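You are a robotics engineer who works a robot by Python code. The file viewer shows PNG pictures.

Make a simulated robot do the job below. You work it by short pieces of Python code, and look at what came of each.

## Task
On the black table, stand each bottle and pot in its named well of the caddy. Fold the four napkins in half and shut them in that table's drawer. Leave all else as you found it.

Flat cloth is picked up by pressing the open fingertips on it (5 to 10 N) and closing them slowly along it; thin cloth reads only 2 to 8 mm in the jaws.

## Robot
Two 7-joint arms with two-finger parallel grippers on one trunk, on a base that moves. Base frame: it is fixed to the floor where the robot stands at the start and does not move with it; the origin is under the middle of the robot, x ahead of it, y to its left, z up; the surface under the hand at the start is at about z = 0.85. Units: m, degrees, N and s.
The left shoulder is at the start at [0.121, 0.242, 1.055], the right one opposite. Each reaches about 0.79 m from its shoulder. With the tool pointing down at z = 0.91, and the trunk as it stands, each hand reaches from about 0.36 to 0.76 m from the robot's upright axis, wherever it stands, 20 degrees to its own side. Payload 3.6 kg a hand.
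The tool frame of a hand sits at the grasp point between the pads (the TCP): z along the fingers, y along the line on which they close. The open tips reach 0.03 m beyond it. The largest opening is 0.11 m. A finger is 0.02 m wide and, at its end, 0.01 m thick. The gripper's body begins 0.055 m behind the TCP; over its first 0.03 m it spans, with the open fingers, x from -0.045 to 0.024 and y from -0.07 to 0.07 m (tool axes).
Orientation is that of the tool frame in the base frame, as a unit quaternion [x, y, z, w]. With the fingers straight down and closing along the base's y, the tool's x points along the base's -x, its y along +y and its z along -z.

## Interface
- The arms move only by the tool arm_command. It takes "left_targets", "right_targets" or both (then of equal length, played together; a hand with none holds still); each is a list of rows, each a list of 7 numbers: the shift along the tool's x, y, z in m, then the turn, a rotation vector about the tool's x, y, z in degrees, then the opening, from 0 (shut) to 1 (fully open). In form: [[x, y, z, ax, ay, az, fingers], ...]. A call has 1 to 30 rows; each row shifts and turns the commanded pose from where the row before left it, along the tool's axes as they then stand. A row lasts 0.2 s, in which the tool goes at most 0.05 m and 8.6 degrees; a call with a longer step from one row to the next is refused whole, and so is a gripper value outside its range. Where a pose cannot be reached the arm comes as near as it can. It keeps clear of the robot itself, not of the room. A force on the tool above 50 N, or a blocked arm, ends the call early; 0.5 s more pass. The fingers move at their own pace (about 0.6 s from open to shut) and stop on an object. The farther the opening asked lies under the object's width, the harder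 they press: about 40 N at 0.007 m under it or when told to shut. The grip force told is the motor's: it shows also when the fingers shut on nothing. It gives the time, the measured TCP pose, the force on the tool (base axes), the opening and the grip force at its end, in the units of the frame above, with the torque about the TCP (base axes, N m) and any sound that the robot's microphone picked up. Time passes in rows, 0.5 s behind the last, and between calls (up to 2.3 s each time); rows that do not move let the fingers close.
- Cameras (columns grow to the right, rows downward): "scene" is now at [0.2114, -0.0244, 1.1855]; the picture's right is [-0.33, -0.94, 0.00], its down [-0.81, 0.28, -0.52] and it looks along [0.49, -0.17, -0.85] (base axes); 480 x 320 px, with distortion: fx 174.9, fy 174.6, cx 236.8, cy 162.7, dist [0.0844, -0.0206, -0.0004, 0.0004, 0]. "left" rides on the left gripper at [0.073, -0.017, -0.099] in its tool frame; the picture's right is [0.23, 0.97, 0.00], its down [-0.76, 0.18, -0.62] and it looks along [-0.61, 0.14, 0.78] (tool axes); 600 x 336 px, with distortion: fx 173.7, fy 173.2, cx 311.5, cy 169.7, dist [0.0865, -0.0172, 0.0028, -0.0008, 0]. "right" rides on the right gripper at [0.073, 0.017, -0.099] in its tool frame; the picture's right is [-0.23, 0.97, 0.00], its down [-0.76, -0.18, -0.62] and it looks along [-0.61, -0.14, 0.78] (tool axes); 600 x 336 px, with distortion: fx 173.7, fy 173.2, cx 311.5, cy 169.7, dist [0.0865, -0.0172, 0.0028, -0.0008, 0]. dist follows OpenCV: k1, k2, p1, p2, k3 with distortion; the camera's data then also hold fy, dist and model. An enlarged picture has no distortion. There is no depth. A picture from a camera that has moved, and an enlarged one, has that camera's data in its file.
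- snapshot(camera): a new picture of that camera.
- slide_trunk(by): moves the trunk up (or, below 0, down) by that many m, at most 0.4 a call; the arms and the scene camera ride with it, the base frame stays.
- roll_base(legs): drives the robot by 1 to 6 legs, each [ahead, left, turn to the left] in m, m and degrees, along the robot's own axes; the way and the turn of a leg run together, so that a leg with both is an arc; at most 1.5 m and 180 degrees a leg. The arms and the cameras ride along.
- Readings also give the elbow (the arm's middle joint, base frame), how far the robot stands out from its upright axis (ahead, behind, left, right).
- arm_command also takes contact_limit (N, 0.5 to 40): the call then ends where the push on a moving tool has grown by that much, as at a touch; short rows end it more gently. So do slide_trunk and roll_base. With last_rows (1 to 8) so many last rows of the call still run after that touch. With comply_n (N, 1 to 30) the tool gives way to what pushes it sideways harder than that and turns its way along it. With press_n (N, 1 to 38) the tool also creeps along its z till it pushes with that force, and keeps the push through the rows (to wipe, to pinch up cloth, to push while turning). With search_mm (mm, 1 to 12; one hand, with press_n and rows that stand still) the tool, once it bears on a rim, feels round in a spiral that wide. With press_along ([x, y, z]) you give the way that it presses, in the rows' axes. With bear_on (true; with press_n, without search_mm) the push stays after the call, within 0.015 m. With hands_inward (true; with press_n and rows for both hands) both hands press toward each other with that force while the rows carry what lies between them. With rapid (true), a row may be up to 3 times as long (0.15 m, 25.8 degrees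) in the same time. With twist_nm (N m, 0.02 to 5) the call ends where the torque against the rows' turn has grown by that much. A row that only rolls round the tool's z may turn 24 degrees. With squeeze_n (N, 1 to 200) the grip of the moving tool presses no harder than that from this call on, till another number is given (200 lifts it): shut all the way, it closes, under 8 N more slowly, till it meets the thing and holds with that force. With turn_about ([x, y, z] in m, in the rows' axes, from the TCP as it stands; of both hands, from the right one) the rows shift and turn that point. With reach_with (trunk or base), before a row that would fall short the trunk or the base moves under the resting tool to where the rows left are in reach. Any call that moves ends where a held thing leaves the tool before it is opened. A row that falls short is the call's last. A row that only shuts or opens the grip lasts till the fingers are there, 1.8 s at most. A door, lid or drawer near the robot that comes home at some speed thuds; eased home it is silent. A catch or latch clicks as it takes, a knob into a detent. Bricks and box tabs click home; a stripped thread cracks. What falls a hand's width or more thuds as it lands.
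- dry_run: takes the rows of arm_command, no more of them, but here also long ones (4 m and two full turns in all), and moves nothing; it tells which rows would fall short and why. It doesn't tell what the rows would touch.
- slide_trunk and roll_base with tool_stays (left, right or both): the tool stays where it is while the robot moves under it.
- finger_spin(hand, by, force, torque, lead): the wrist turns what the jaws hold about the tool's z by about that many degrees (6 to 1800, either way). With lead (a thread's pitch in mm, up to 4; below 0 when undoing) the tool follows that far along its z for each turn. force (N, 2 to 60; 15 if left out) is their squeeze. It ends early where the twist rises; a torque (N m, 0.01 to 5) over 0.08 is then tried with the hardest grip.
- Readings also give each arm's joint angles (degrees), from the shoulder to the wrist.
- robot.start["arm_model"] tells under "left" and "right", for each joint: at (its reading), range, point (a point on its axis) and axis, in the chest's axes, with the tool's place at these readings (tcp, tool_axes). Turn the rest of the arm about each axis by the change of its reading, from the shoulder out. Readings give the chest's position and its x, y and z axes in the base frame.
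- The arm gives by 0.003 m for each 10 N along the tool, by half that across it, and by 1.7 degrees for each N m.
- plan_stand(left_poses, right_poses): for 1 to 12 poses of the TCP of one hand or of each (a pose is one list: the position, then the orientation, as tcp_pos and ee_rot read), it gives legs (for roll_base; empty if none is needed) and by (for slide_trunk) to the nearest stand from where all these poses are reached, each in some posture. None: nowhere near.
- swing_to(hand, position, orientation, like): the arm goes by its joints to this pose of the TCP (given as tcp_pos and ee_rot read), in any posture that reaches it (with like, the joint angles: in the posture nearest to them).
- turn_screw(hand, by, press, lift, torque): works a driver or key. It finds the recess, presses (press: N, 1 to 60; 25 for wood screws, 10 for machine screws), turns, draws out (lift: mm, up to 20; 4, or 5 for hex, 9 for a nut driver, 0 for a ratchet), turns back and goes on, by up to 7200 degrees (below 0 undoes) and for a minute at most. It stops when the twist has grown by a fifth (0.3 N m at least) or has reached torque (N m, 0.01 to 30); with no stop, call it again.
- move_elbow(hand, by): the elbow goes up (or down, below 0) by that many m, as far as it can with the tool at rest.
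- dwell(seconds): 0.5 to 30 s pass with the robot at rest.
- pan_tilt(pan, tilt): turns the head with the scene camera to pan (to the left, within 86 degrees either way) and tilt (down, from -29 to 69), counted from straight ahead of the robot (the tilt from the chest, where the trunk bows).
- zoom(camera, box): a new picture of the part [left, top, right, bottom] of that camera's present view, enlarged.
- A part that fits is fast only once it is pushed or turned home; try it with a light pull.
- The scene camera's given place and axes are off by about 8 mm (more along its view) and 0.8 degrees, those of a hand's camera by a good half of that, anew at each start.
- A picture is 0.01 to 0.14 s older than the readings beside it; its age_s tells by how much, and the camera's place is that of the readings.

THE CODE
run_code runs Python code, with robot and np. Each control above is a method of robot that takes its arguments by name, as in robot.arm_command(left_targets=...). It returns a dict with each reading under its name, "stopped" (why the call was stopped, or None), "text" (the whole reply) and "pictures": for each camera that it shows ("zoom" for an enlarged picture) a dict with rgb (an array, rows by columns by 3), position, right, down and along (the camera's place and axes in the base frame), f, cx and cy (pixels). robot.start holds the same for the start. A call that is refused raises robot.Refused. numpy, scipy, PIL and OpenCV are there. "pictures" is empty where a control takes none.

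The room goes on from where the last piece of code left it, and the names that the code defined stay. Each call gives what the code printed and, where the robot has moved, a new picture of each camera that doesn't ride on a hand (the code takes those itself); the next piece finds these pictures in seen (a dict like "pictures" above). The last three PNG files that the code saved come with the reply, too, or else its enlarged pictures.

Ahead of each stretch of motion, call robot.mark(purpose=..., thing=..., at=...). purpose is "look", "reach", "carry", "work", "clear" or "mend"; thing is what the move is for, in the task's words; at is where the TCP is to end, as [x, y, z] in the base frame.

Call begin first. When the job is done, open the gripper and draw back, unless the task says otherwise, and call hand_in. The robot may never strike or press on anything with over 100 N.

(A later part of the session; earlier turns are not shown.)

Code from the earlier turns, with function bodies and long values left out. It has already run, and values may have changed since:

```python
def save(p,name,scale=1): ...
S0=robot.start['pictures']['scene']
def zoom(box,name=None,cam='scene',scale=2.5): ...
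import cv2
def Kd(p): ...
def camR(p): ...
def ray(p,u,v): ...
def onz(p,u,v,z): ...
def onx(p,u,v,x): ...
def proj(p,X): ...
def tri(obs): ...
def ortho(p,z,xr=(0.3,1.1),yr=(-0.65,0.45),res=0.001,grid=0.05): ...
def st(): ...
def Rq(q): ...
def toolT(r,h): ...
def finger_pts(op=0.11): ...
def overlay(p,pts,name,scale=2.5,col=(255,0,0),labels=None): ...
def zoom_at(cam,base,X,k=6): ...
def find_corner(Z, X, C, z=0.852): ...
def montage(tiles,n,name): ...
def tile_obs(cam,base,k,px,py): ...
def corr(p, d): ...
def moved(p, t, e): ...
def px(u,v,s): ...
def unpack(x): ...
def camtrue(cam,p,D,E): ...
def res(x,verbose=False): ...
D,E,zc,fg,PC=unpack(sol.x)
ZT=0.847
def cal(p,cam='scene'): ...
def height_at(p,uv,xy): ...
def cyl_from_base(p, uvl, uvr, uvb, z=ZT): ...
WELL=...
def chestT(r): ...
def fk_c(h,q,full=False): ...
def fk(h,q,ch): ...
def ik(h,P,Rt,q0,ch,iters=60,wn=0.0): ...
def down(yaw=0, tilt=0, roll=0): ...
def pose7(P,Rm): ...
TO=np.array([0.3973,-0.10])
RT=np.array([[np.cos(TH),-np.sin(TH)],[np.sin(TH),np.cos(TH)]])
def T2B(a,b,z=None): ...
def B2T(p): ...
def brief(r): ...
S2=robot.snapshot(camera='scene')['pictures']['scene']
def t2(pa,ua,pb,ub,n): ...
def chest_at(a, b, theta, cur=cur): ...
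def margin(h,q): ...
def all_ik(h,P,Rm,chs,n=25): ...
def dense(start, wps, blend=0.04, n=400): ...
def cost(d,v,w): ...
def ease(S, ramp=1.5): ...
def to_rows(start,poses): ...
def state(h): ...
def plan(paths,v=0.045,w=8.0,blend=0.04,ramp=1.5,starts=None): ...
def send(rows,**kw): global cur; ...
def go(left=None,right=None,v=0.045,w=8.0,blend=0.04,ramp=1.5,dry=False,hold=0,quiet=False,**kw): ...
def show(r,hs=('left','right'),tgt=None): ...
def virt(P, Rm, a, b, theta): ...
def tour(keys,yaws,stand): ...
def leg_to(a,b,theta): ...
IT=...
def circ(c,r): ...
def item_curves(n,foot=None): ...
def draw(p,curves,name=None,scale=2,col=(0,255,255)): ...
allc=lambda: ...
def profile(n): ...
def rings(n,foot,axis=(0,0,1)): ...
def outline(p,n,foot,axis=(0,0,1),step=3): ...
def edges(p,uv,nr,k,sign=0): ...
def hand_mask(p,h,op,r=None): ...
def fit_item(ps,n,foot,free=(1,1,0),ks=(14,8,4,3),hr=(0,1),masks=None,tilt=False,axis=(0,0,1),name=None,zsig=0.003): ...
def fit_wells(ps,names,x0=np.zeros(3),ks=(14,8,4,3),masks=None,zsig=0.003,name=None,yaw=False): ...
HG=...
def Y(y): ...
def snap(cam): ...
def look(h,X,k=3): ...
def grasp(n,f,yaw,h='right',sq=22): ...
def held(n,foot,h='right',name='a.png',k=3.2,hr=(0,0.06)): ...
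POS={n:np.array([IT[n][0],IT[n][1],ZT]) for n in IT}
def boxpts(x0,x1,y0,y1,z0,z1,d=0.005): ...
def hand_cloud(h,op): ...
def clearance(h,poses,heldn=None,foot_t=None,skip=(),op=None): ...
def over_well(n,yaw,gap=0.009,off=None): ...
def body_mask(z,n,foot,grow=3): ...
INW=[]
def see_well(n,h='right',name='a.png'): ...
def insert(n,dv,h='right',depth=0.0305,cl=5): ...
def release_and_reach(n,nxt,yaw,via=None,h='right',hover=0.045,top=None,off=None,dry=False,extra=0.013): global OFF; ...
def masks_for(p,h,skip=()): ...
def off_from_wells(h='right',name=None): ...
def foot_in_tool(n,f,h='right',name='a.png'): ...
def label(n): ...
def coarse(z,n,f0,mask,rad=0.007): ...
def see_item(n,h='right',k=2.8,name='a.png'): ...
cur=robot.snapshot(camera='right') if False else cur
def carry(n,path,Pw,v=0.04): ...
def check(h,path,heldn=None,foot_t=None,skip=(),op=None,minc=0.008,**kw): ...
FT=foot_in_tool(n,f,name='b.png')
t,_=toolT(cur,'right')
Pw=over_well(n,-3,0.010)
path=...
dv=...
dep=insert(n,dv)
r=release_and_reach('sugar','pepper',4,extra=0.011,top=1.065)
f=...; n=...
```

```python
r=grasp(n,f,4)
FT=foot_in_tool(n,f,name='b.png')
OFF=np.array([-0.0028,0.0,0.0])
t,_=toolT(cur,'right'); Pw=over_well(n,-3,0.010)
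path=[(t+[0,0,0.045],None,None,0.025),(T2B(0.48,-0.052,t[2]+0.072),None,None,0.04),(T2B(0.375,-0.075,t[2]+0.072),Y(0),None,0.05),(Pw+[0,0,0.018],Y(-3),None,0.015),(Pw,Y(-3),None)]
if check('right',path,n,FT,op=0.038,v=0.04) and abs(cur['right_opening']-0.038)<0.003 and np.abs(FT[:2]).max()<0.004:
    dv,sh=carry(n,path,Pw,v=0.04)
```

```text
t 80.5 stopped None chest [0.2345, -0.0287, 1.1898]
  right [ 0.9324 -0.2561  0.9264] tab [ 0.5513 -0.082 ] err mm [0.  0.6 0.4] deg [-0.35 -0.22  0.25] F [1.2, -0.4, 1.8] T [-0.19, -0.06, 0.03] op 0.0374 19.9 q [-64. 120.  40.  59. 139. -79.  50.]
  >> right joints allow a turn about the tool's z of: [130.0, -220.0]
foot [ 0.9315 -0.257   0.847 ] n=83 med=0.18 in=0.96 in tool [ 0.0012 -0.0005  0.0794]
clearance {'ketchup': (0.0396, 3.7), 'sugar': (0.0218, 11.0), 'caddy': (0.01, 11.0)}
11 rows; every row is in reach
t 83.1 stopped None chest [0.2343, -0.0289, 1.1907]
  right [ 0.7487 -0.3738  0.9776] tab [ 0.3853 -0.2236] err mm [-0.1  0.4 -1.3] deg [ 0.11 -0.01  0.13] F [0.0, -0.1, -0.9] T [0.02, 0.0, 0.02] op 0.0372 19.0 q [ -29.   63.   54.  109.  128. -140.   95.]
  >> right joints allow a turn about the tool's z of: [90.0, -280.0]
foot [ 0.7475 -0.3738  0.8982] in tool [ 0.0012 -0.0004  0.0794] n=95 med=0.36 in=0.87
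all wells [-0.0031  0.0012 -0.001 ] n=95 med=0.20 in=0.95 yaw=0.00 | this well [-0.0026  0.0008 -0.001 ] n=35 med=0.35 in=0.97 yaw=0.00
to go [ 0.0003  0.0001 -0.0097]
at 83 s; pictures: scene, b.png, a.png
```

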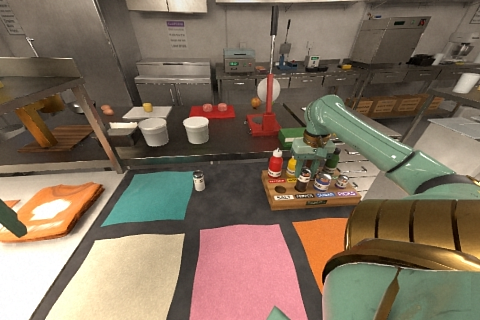

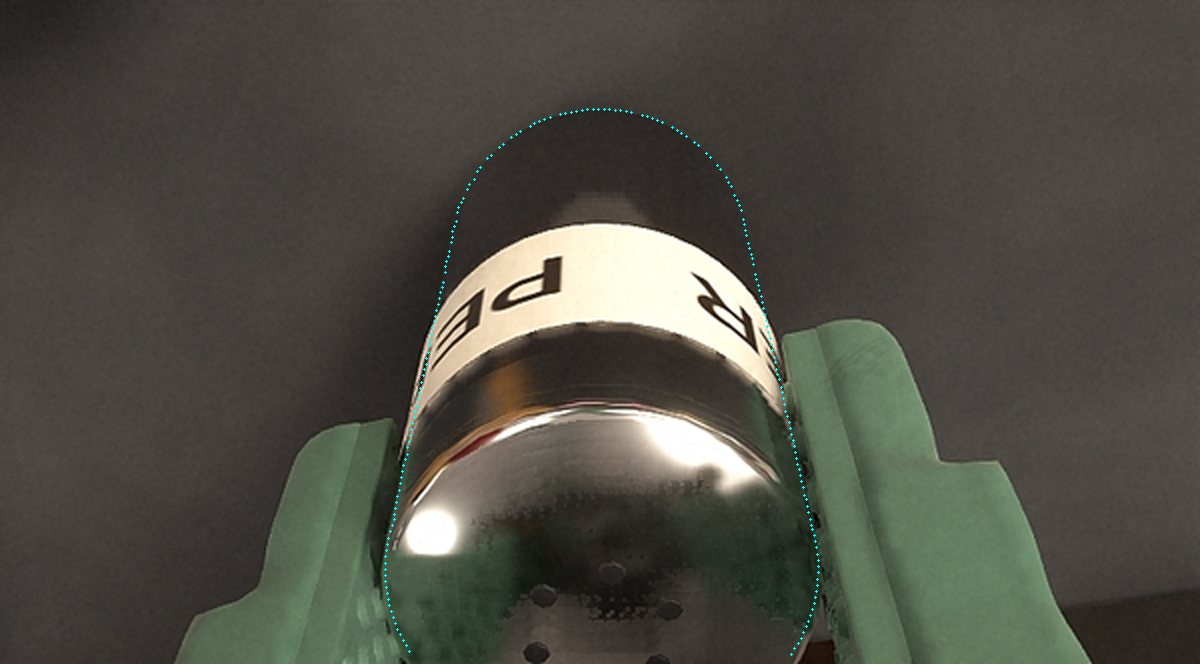

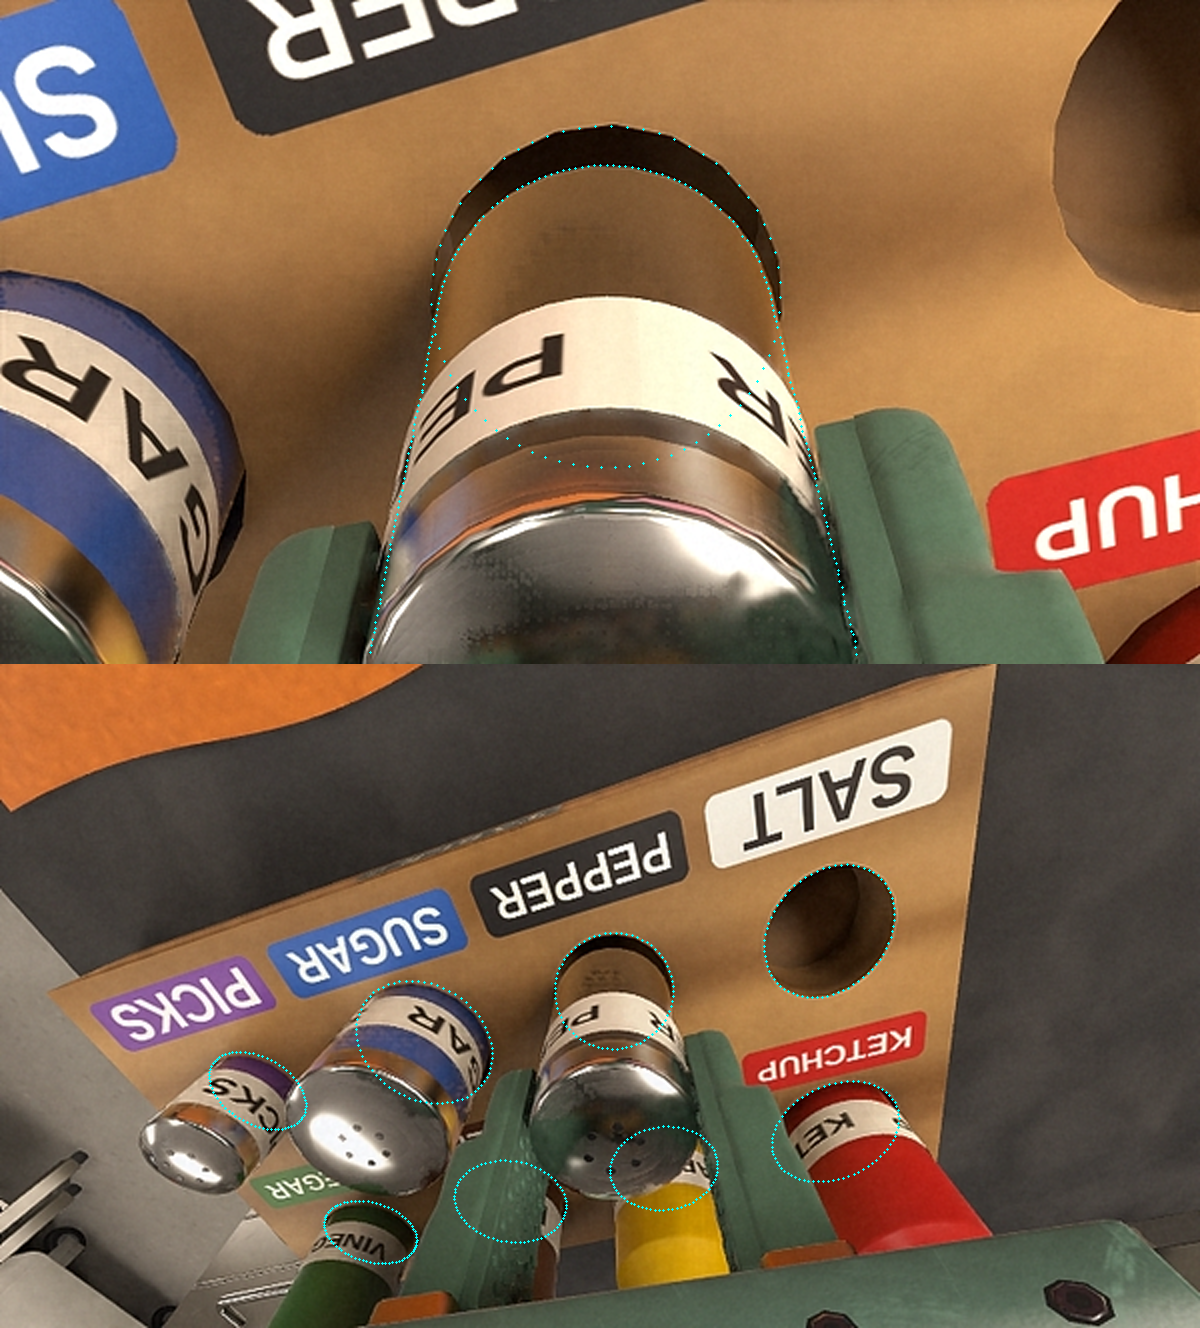

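```python
dep=insert(n,dv)
OFF=np.array([-0.0025,0.0,0.0])
if dep>0.026:
    r=release_and_reach('pepper','salt',18,via=[(0.385,-0.08,1.0)],extra=0.011,dry=True)
    t,Rm=toolT(cur,'right'); P=POS['salt']+[0,-0.004,HG['salt']]
    print(robot.dry_run(right_targets=to_rows((t,Rm),[(t+[0,0,0.06],Rm,0.5),(T2B(0.385,-0.08,1.0),Y(8),0.5),(P+[0,0,0.06],Y(18),0.5),(P,Y(18),0.5),(P+[0,0,0.07],Y(18),0.5),(T2B(0.387,-0.152,0.99),Y(0),0.5)]))['text'])
```

```text
t 85.8 stopped stopped in row 10 (right hand): the force on the tool changed by as much as was asked; the commanded pose now lies on the row's line, as far along as the tool got chest [0.234, -0.0289, 1.1906]
  right [ 0.7489 -0.3737  0.9405] tab [ 0.3855 -0.2235]  F [0.0, -0.1, -1.1] T [0.0, 0.0, 0.01] op 0.0372 18.9 q [ -25.   59.   48.  108.  119. -136.   90.]
  >> right joints allow a turn about the tool's z of: [90.0, -280.0]
  >> stopped in row 10 (right hand): the force on the tool changed by as much as was asked; the commanded pose now lies on the row's line, as far along as the tool got
moved [ 0.0002  0.0001 -0.0371] foot depth in the well 0.027374440396686017
clearance {'mustard': (0.0275, 0.0), 'relish': (0.0246, 0.0), 'ketchup': (0.0209, 0.0), 'pepper': (0.0046, 0.7), 'sugar': (0.0097, 0.0), 'salt': (0.0091, 13.0), 'caddy': (0.0209, 0.0)}
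12 every row is in reach
every row is in reach
at 86 s; pictures: scene
```

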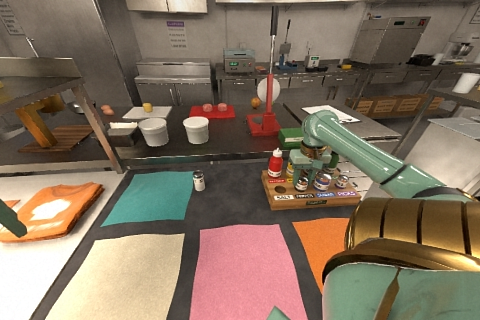

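```python
r=release_and_reach('pepper','salt',18,via=[(0.385,-0.08,1.0)],extra=0.011)
if r: n='salt'; OFF=np.array([-0.001,-0.004,0.0]); f=see_item(n)
```

```text
clearance {'mustard': (0.0275, 0.0), 'relish': (0.0246, 0.0), 'ketchup': (0.0209, 0.0), 'pepper': (0.0046, 0.7), 'sugar': (0.0097, 0.0), 'salt': (0.0091, 13.0), 'caddy': (0.0209, 0.0)}
12 every row is in reach
t 90.2 stopped None chest [0.2342, -0.0288, 1.191]
  right [ 0.8803 -0.0228  0.9711] tab [0.4681 0.142 ] err mm [ 2.3 -1.8  0.1] deg [ 0.01 -0.11 -0.22] F [-0.2, 0.0, 0.0] T [0.0, -0.03, 0.02] op 0.0643 0.0 q [-62. 142.  46.  67. 141. -81.  65.]
  >> right joints allow a turn about the tool's z of: [110.0, -240.0]
salt foot (told) [ 0.8793 -0.0259  0.847 ] offset [-0.0012 -0.0049  0.    ] n=144 med=0.68 in=0.69
at 90 s; pictures: scene, a.png
```

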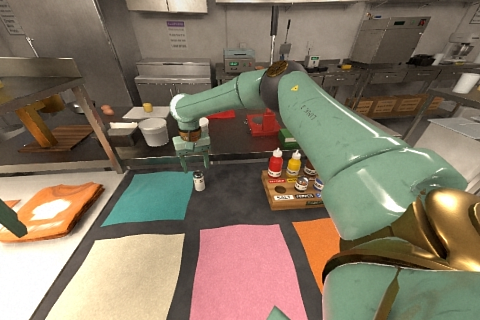

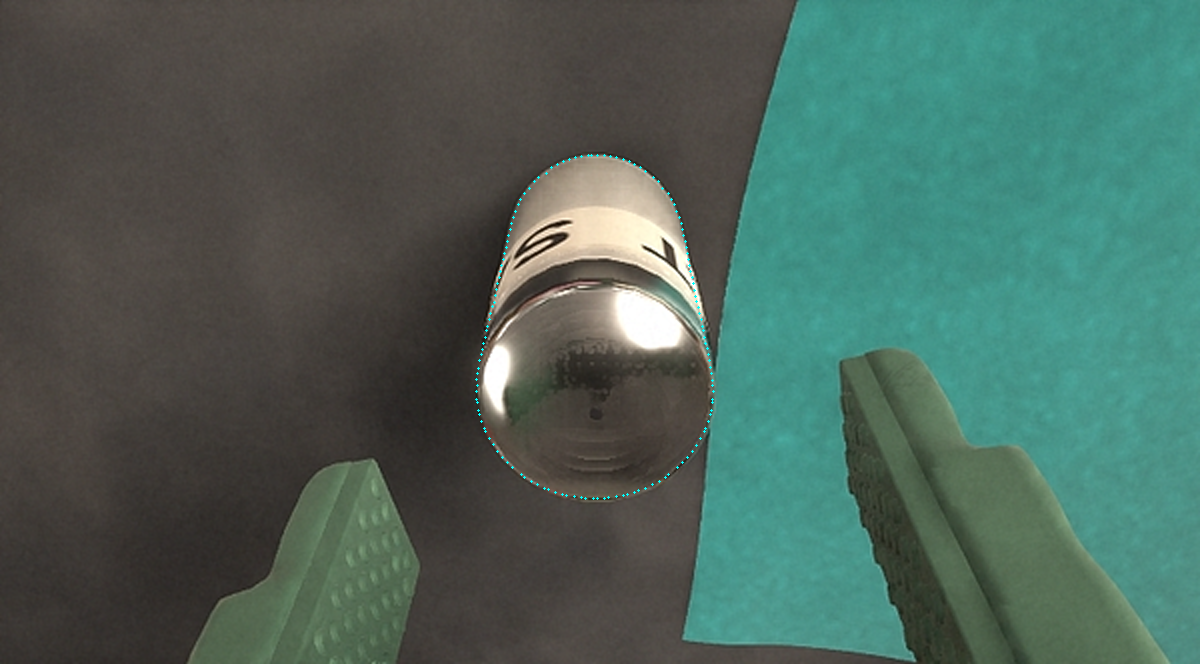

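```python
r=grasp(n,f,18)
FT=foot_in_tool(n,f,name='b.png')
OFF=np.array([-0.003,0.0,0.0])
t,_=toolT(cur,'right'); Pw=over_well(n,-2,0.010)
path=[(t+[0,0,0.055],None,None,0.035),(T2B(0.39,-0.05,t[2]+0.072),Y(3),None,0.06),(Pw+[0,0,0.018],Y(-2),None,0.015),(Pw,Y(-2),None)]
if check('right',path,n,FT,op=0.038,v=0.04) and abs(cur['right_opening']-0.038)<0.003 and np.abs(FT[:2]).max()<0.004:
    dv,sh=carry(n,path,Pw,v=0.04)
```

```text
t 93.5 stopped None chest [0.2343, -0.0287, 1.1905]
  right [ 0.8775 -0.0254  0.9264] tab [0.4656 0.1391] err mm [-1.8  0.5  0.4] deg [-0.03  0.34 -0.1 ] F [-0.2, -0.1, -0.2] T [0.01, -0.02, 0.02] op 0.0374 18.7 q [-66. 143.  43.  66. 140. -74.  62.]
  >> right joints allow a turn about the tool's z of: [110.0, -230.0]
foot [ 0.8783 -0.0259  0.847 ] n=83 med=0.37 in=0.99 in tool [-0.0012 -0.0007  0.0794]
clearance {'ketchup': (0.0395, 10.3), 'pepper': (0.0307, 11.0), 'caddy': (0.01, 11.0)}
11 rows; every row is in reach
t 96.1 stopped None chest [0.2343, -0.0287, 1.1912]
  right [ 0.7571 -0.3015  0.9784] tab [ 0.3838 -0.1508] err mm [ 0.8  0.6 -0.5] deg [-0.03 -0.34  0.4 ] F [0.2, 0.2, -0.9] T [-0.02, 0.03, 0.02] op 0.0374 19.4 q [ -17.   69.   37.  113.  126. -135.  104.]
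  >> right joints allow a turn about the tool's z of: [70.0, -290.0]
foot [ 0.7579 -0.3024  0.899 ] in tool [-0.0005 -0.0008  0.0794] n=90 med=0.30 in=0.88
all wells [-0.0035  0.0003 -0.0002] n=24 med=0.08 in=1.00 yaw=0.00 | this well [-0.0033  0.0004 -0.0002] n=36 med=0.28 in=1.00 yaw=0.00
to go [-0.001  -0.0001 -0.0097]
at 96 s; pictures: scene, b.png, a.png
```

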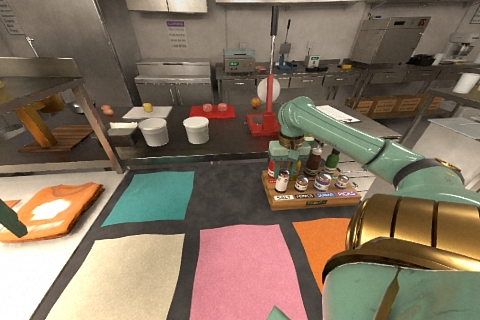

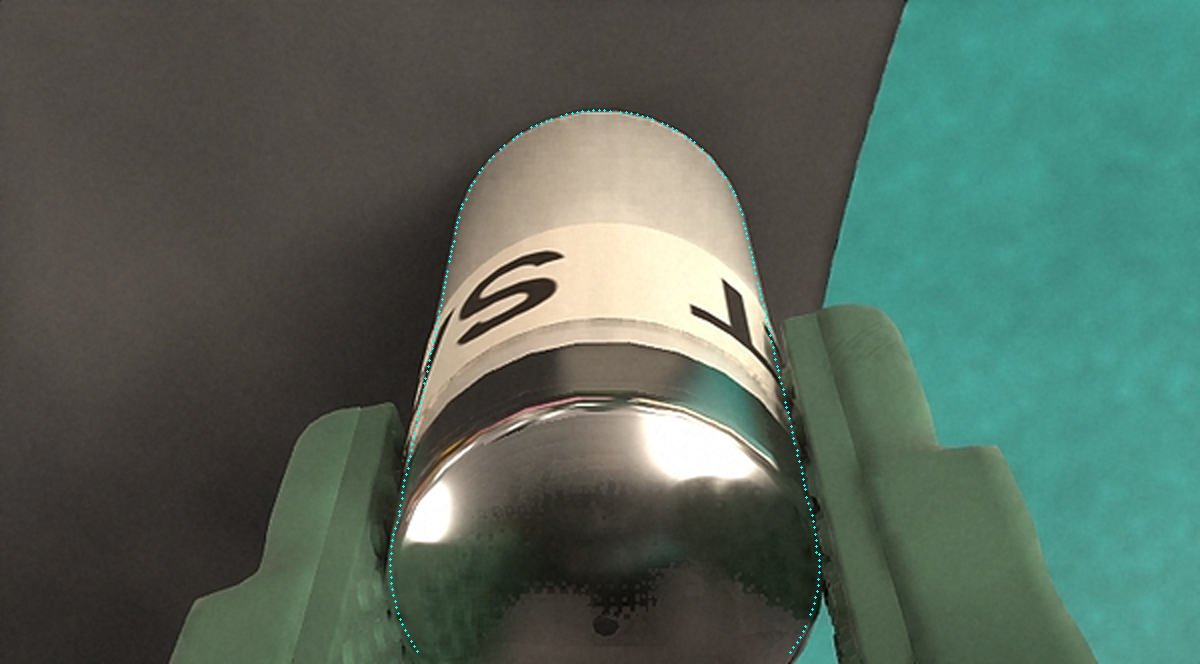

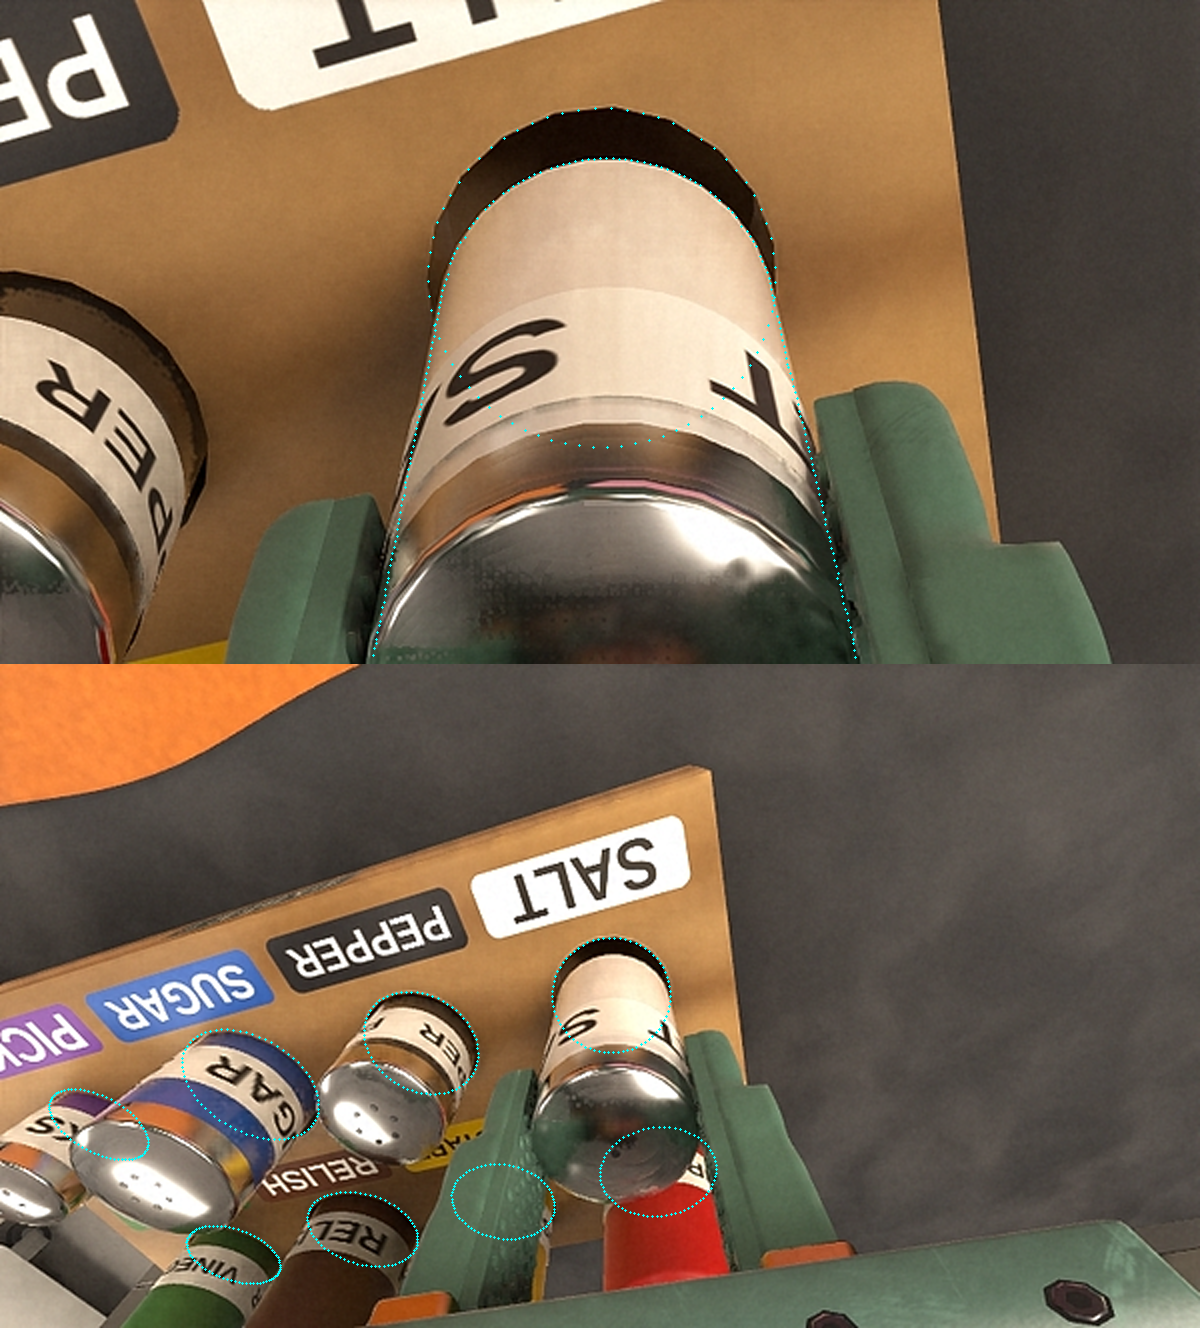

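```python
dep=insert(n,dv)
def tortho(p,z,ar,br,res=0.001,grid=0.05):
    aa=np.arange(ar[1],ar[0],-res); bb=np.arange(br[1],br[0],-res); A,B=np.meshgrid(aa,bb,indexing='ij')
    XY=np.stack([A.ravel(),B.ravel()],1)@RT.T+TO
    uv=proj(p,np.c_[XY,np.full(len(XY),z)]).reshape(A.shape+(2,)).astype(np.float32)
    im=cv2.remap(np.ascontiguousarray(p['rgb']),uv[...,0],uv[...,1],cv2.INTER_CUBIC)
    if grid:
        ov=im.copy()
        As=np.arange(np.ceil(ar[0]/grid-1e-9)*grid,ar[1],grid); Bs=np.arange(np.ceil(br[0]/grid-1e-9)*grid,br[1],grid)
        for x in As: i=int(round((ar[1]-x)/res)); cv2.line(ov,(0,i),(im.shape[1],i),(255,255,255),1)
        for y in Bs: j=int(round((br[1]-y)/res)); cv2.line(ov,(j,0),(j,im.shape[0]),(255,255,255),1)
        im=cv2.addWeighted(im,0.75,ov,0.25,0)
        for x in As: cv2.putText(im,'%.2f'%x,(2,int(round((ar[1]-x)/res))-2),0,0.4,(0,255,255),1)
        for y in Bs: cv2.putText(im,'%.2f'%y,(int(round((br[1]-y)/res))+2,12),0,0.35,(0,255,255),1)
    return im
save(tortho(cal(S2),ZT+0.001,(-0.1,0.7),(-0.55,0.55)),'a.png')
Zt=cal(zoom([60,140,260,273])); save(tortho(Zt,ZT+0.001,(0.1,0.7),(-0.1,0.55),0.0007),'b.png')
for k,v in PC.items(): print(k,B2T(v))
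```

```text
t 98.8 stopped stopped in row 10 (right hand): the force on the tool changed by as much as was asked; the commanded pose now lies on the row's line, as far along as the tool got chest [0.2339, -0.029, 1.191]
  right [ 0.7558 -0.3027  0.9409] tab [ 0.3827 -0.1522]  F [-0.1, -0.1, -1.2] T [0.0, -0.01, 0.02] op 0.0374 18.8 q [ -14.   64.   31.  112.  118. -133.  100.]
  >> right joints allow a turn about the tool's z of: [80.0, -290.0]
  >> stopped in row 10 (right hand): the force on the tool changed by as much as was asked; the commanded pose now lies on the row's line, as far along as the tool got
moved [-0.0013 -0.0012 -0.0375] foot depth in the well 0.027777517707790467
cr_br [0.2737 0.1748]
cr_fl [0.0298 0.437 ]
cr_fr [0.0214 0.1866]
or_bl [ 0.2801 -0.1632]
or_br [ 0.279  -0.4103]
or_fl [ 0.0268 -0.16  ]
or_fr [ 0.0265 -0.4083]
pk_bl [0.2808 0.1301]
pk_br [ 0.2751 -0.1165]
pk_fl [0.0286 0.1386]
pk_fr [ 0.0241 -0.1111]
te_fr [0.3245 0.1851]
at 99 s; pictures: scene, a.png, b.png
```

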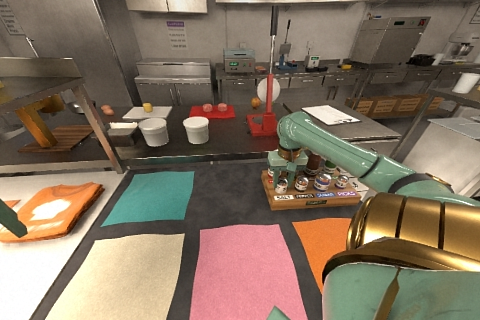

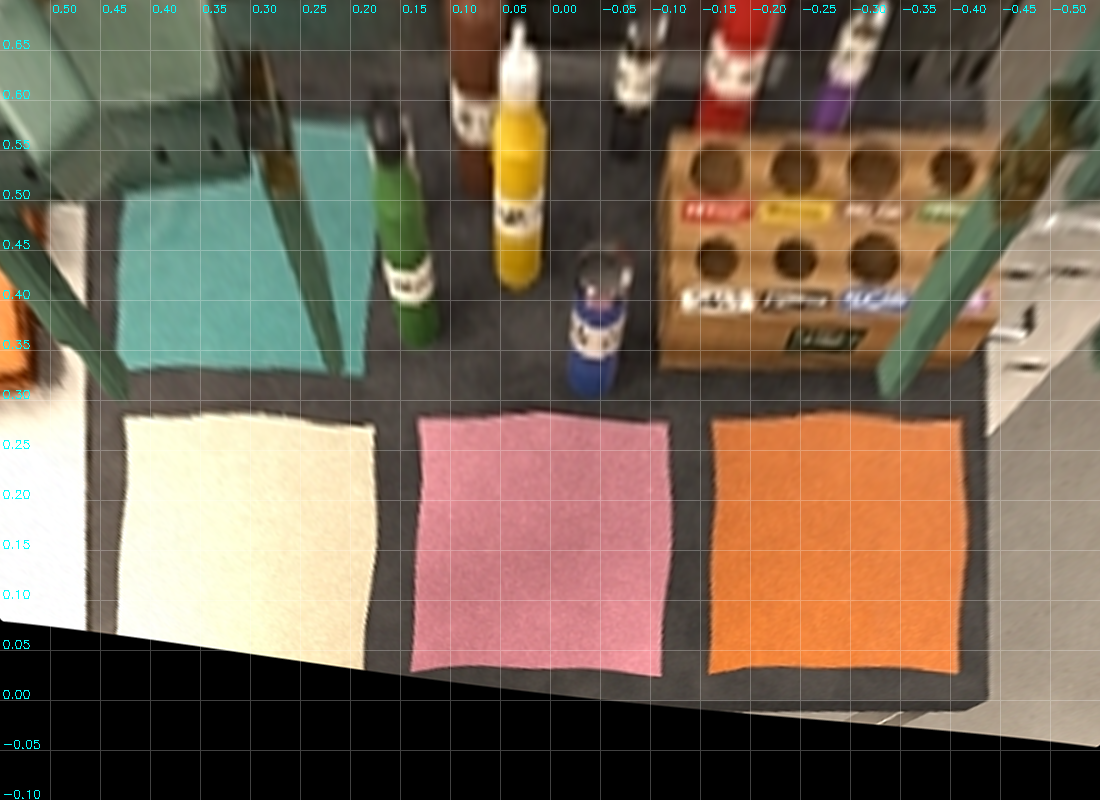

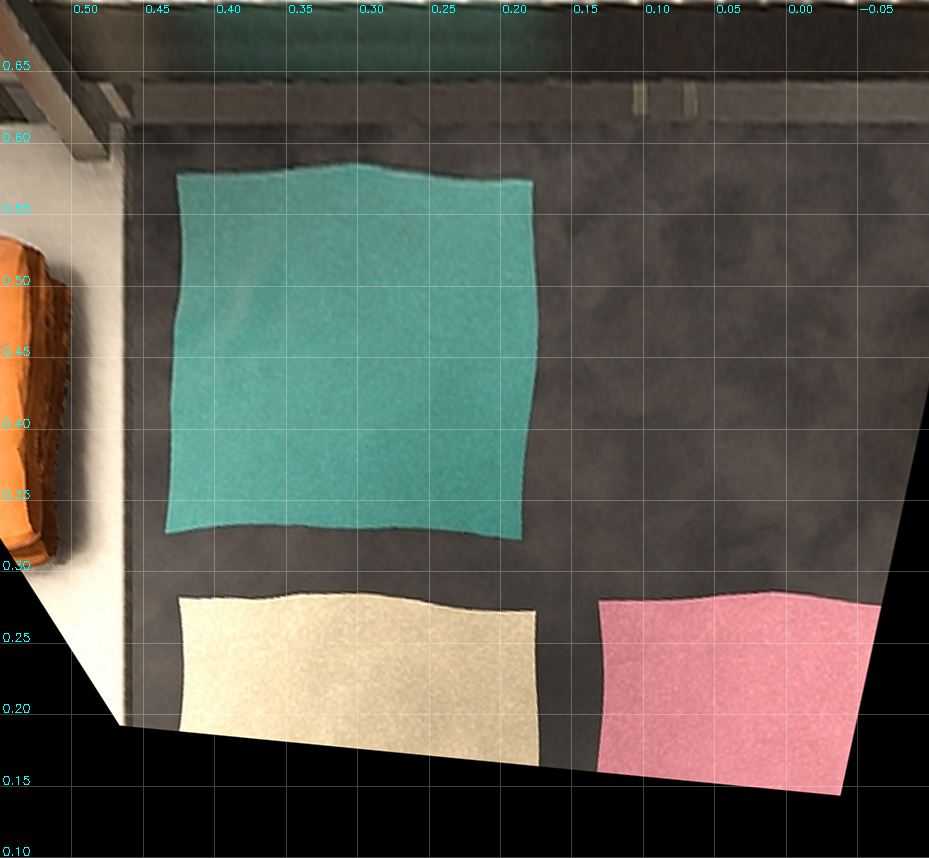

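```python
h='right'; t,Rm=toolT(cur,h); POS[n]=np.array([*WELL[n][:2],ZT+0.012]); INW.append(n)
o1=0.049/0.11; Pe=T2B(0.25,-0.13,1.03)
robot.mark(purpose='clear', thing='salt pot', at=list(map(float,Pe)))
send({h:[[0,0,0,0,0,0,o1]]})
r=go(right=[(t+[0,0,0.065],None,o1,0.02),(Pe,Y(20),o1)])
Zc2=zoom([245,135,375,222],'a.png')
save(snap('right'),'b.png',2)
```

```text
t 101.4 stopped None chest [0.2342, -0.0289, 1.1915]
  right [ 0.6281 -0.263   1.0297] tab [ 0.2508 -0.1302] err mm [ 0.8 -0.3 -0.3] deg [ 0.22  0.14 -0.14] F [0.1, 0.1, -0.2] T [0.0, 0.0, 0.02] op 0.0493 0.0 q [ -43.   68.   68.  142.  148. -141.  110.]
  >> right joints allow a turn about the tool's z of: [70.0, -300.0]
at 101 s; pictures: scene, a.png, b.png
```

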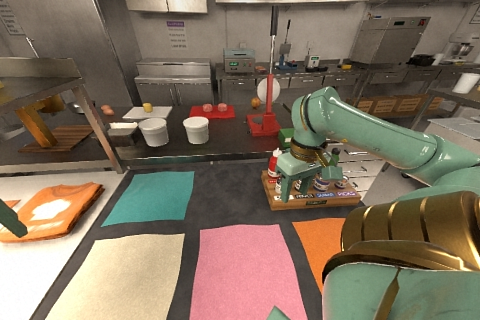

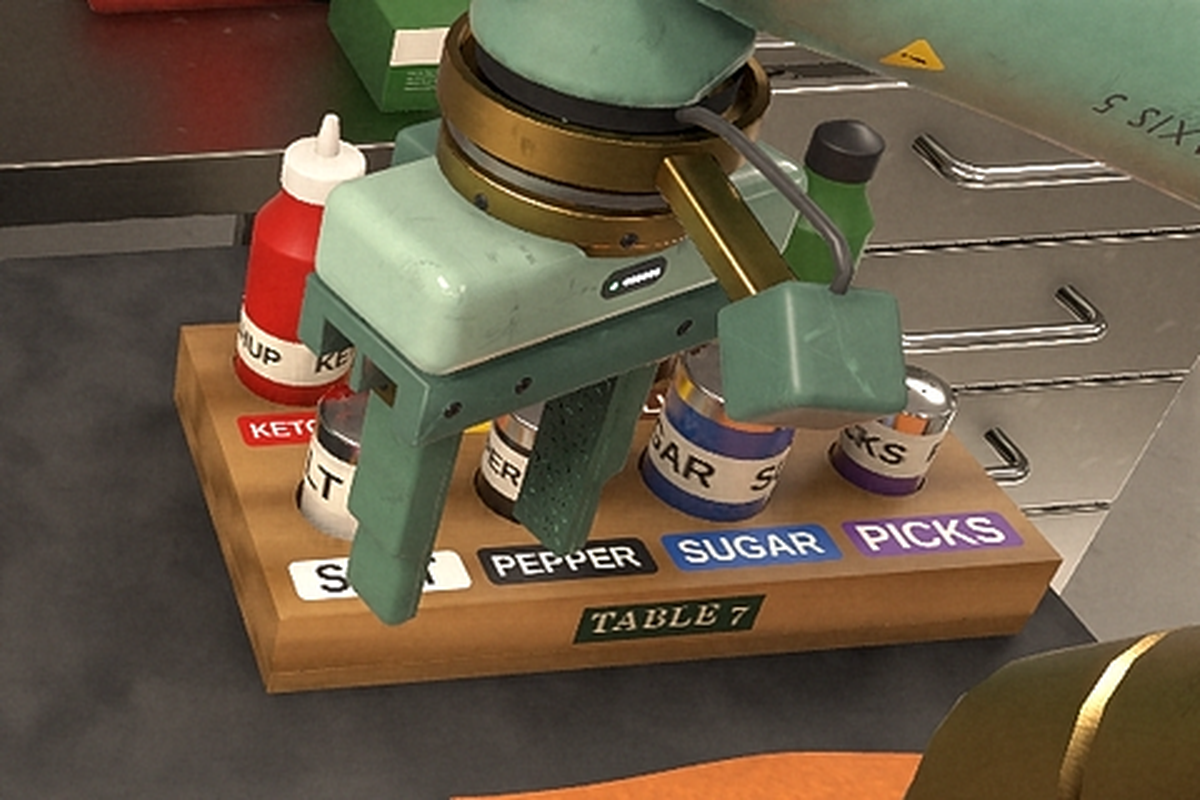

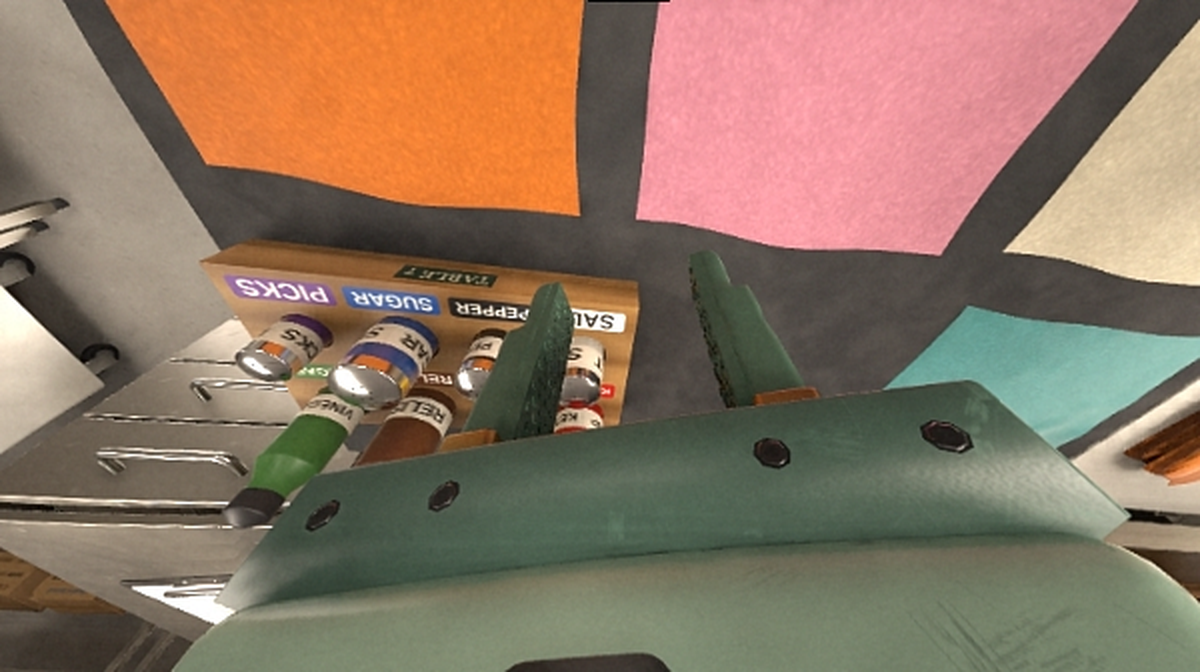

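```python
robot.mark(purpose='look', thing='the floor where I back up to open the drawer', at=list(map(float,Pe)))
cur=robot.pan_tilt(pan=86,tilt=42)
S4=snap('scene'); save(S4,'s.png',2.5); save(tortho(cal(S4),0.0,(-1.8,0.6),(-0.6,2.0),0.003,0.2),'a.png')
save(snap('left'),'l.png',2)
```

```text
at 104 s; pictures: scene, s.png, a.png, l.png
```

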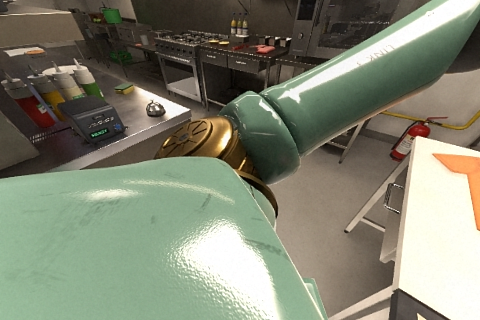

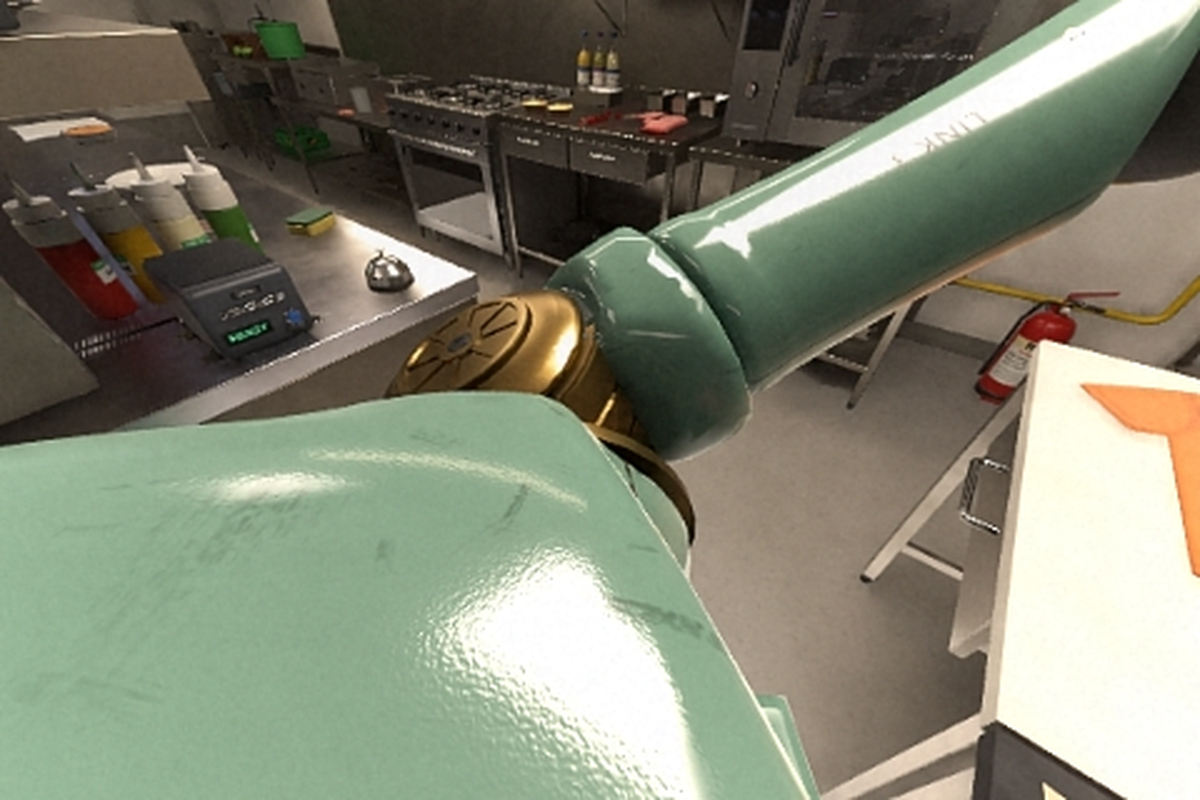

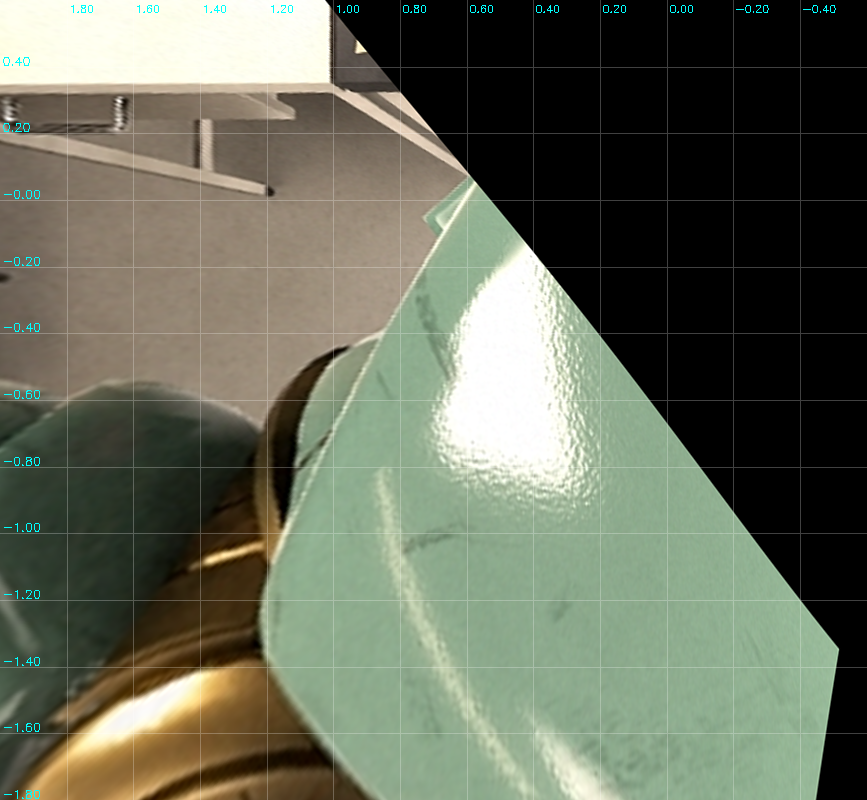

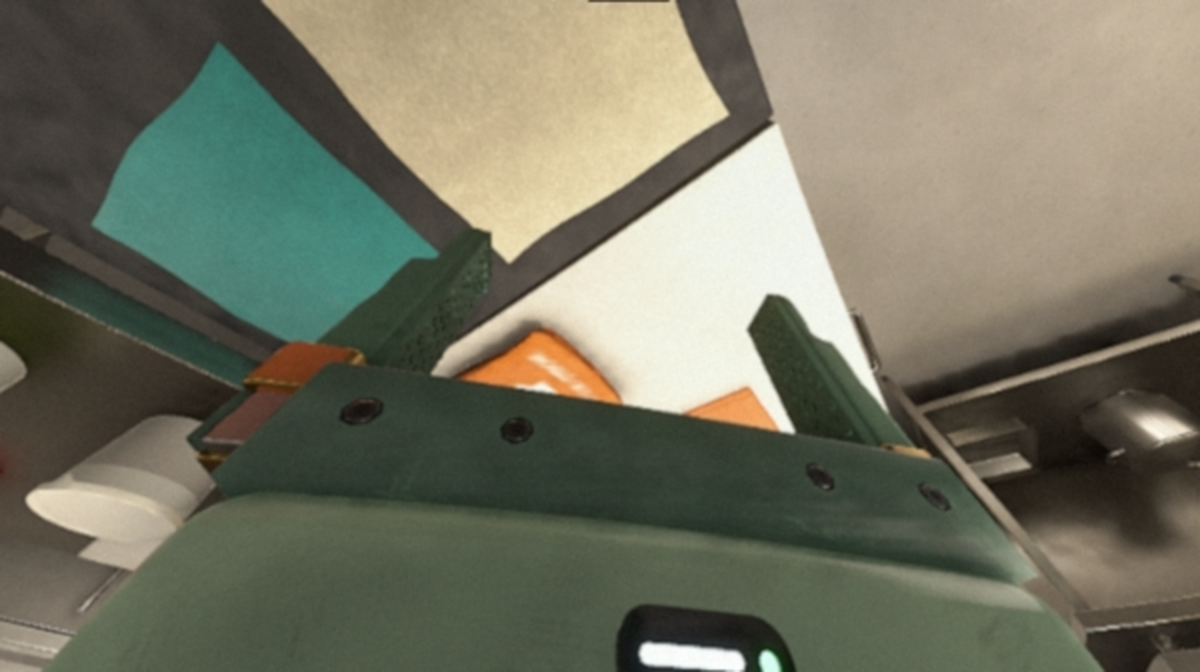

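```python
s4=cal(S4); print(s4['position'],B2T(s4['position']))
for uv in [(477,273),(115,430),(340,217),(300,355)]:
    print(uv,[np.round(B2T(onz(s4,*px(*uv,2.5),z)),3) for z in (0.8,0.85,0.9,0.95)])
print('white table edge',[np.round(B2T(onz(s4,*px(*uv,2.5),ZT)),3) for uv in [(1040,342),(997,722)]])
zz=zoom([40,60,220,180],'a.png')
s0=cal(S0)
for uv in [(395,615),(418,610),(752,543),(40,694)]: print('leg foot',np.round(B2T(onz(s0,*px(*uv,2.5),0.0)),3))
```

```text
[0.2131 0.0726 1.3308] [-0.206  0.146]
(477, 273) [array([-1.146,  0.831]), array([-1.058,  0.766]), array([-0.969,  0.702]), array([-0.88 ,  0.637])]
(115, 430) [array([-1.142,  0.083]), array([-1.054,  0.088]), array([-0.966,  0.094]), array([-0.878,  0.1  ])]
(340, 217) [array([-1.789,  0.817]), array([-1.64 ,  0.754]), array([-1.491,  0.69 ]), array([-1.342,  0.627])]
(300, 355) [array([-1.13 ,  0.361]), array([-1.043,  0.341]), array([-0.956,  0.321]), array([-0.869,  0.3  ])]
white table edge [array([-0.007,  1.204]), array([-0.002,  0.458])]
leg foot [0.024 0.486]
leg foot [0.023 0.433]
leg foot [ 0.018 -0.412]
leg foot [0.027 1.203]
at 104 s; pictures: a.png
```

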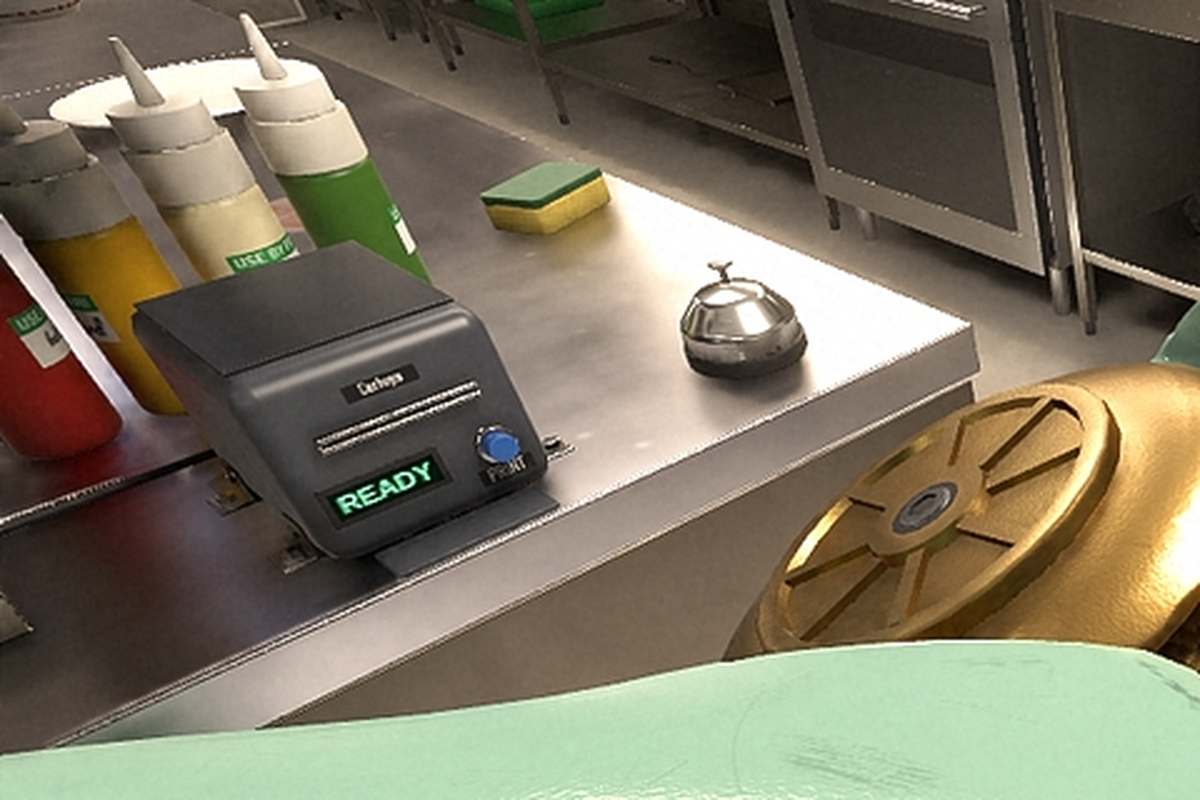

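```python
leg=leg_to(-0.52,0.28,0); print(leg)
robot.mark(purpose='reach', thing='drawer handle', at=list(map(float,T2B(-0.035,0.007,0.765))))
cur=robot.roll_base(legs=[leg]); brief(cur); print(B2T(cur['robot x, y, heading']))
cur=robot.pan_tilt(pan=-18,tilt=50)
S5=snap('scene'); save(S5,'s.png',2.5); save(snap('right'),'r.png',2)
Zh=zoom_at('scene',cal(S5),T2B(-0.02,0.007,0.755),5); save(Zh,'a.png',2.5)
```

```text
[-0.1990231645593404, 0.36691156102459727, -41.5]
t 107.1 stopped None base [-0.0864, 0.2506, -7.9] chest [-0.0325, 0.2408, 1.1914] out [0.56, 0.31, 0.39, 0.61]
  left [0.4326, 0.2602, 1.1065] [0.069, 0.998, 0.001, 0.003] F [0.0, 0.0, -0.3] T [-0.01, -0.01, 0.0] op 0.11 0.0 q [123.0, 20.4, -105.6, 86.5, 145.3, -103.1, 94.2]
  right [0.1043, -0.1962, 1.0296] [0.257, 0.966, 0.003, -0.001] F [-0.1, -0.1, -0.1] T [-0.01, -0.01, 0.01] op 0.0493 0.1 q [-43.3, 67.8, 68.1, 142.5, 147.8, -140.8, 110.1]
[-0.5268  0.2817]
at 109 s; pictures: scene, s.png, r.png, a.png
```

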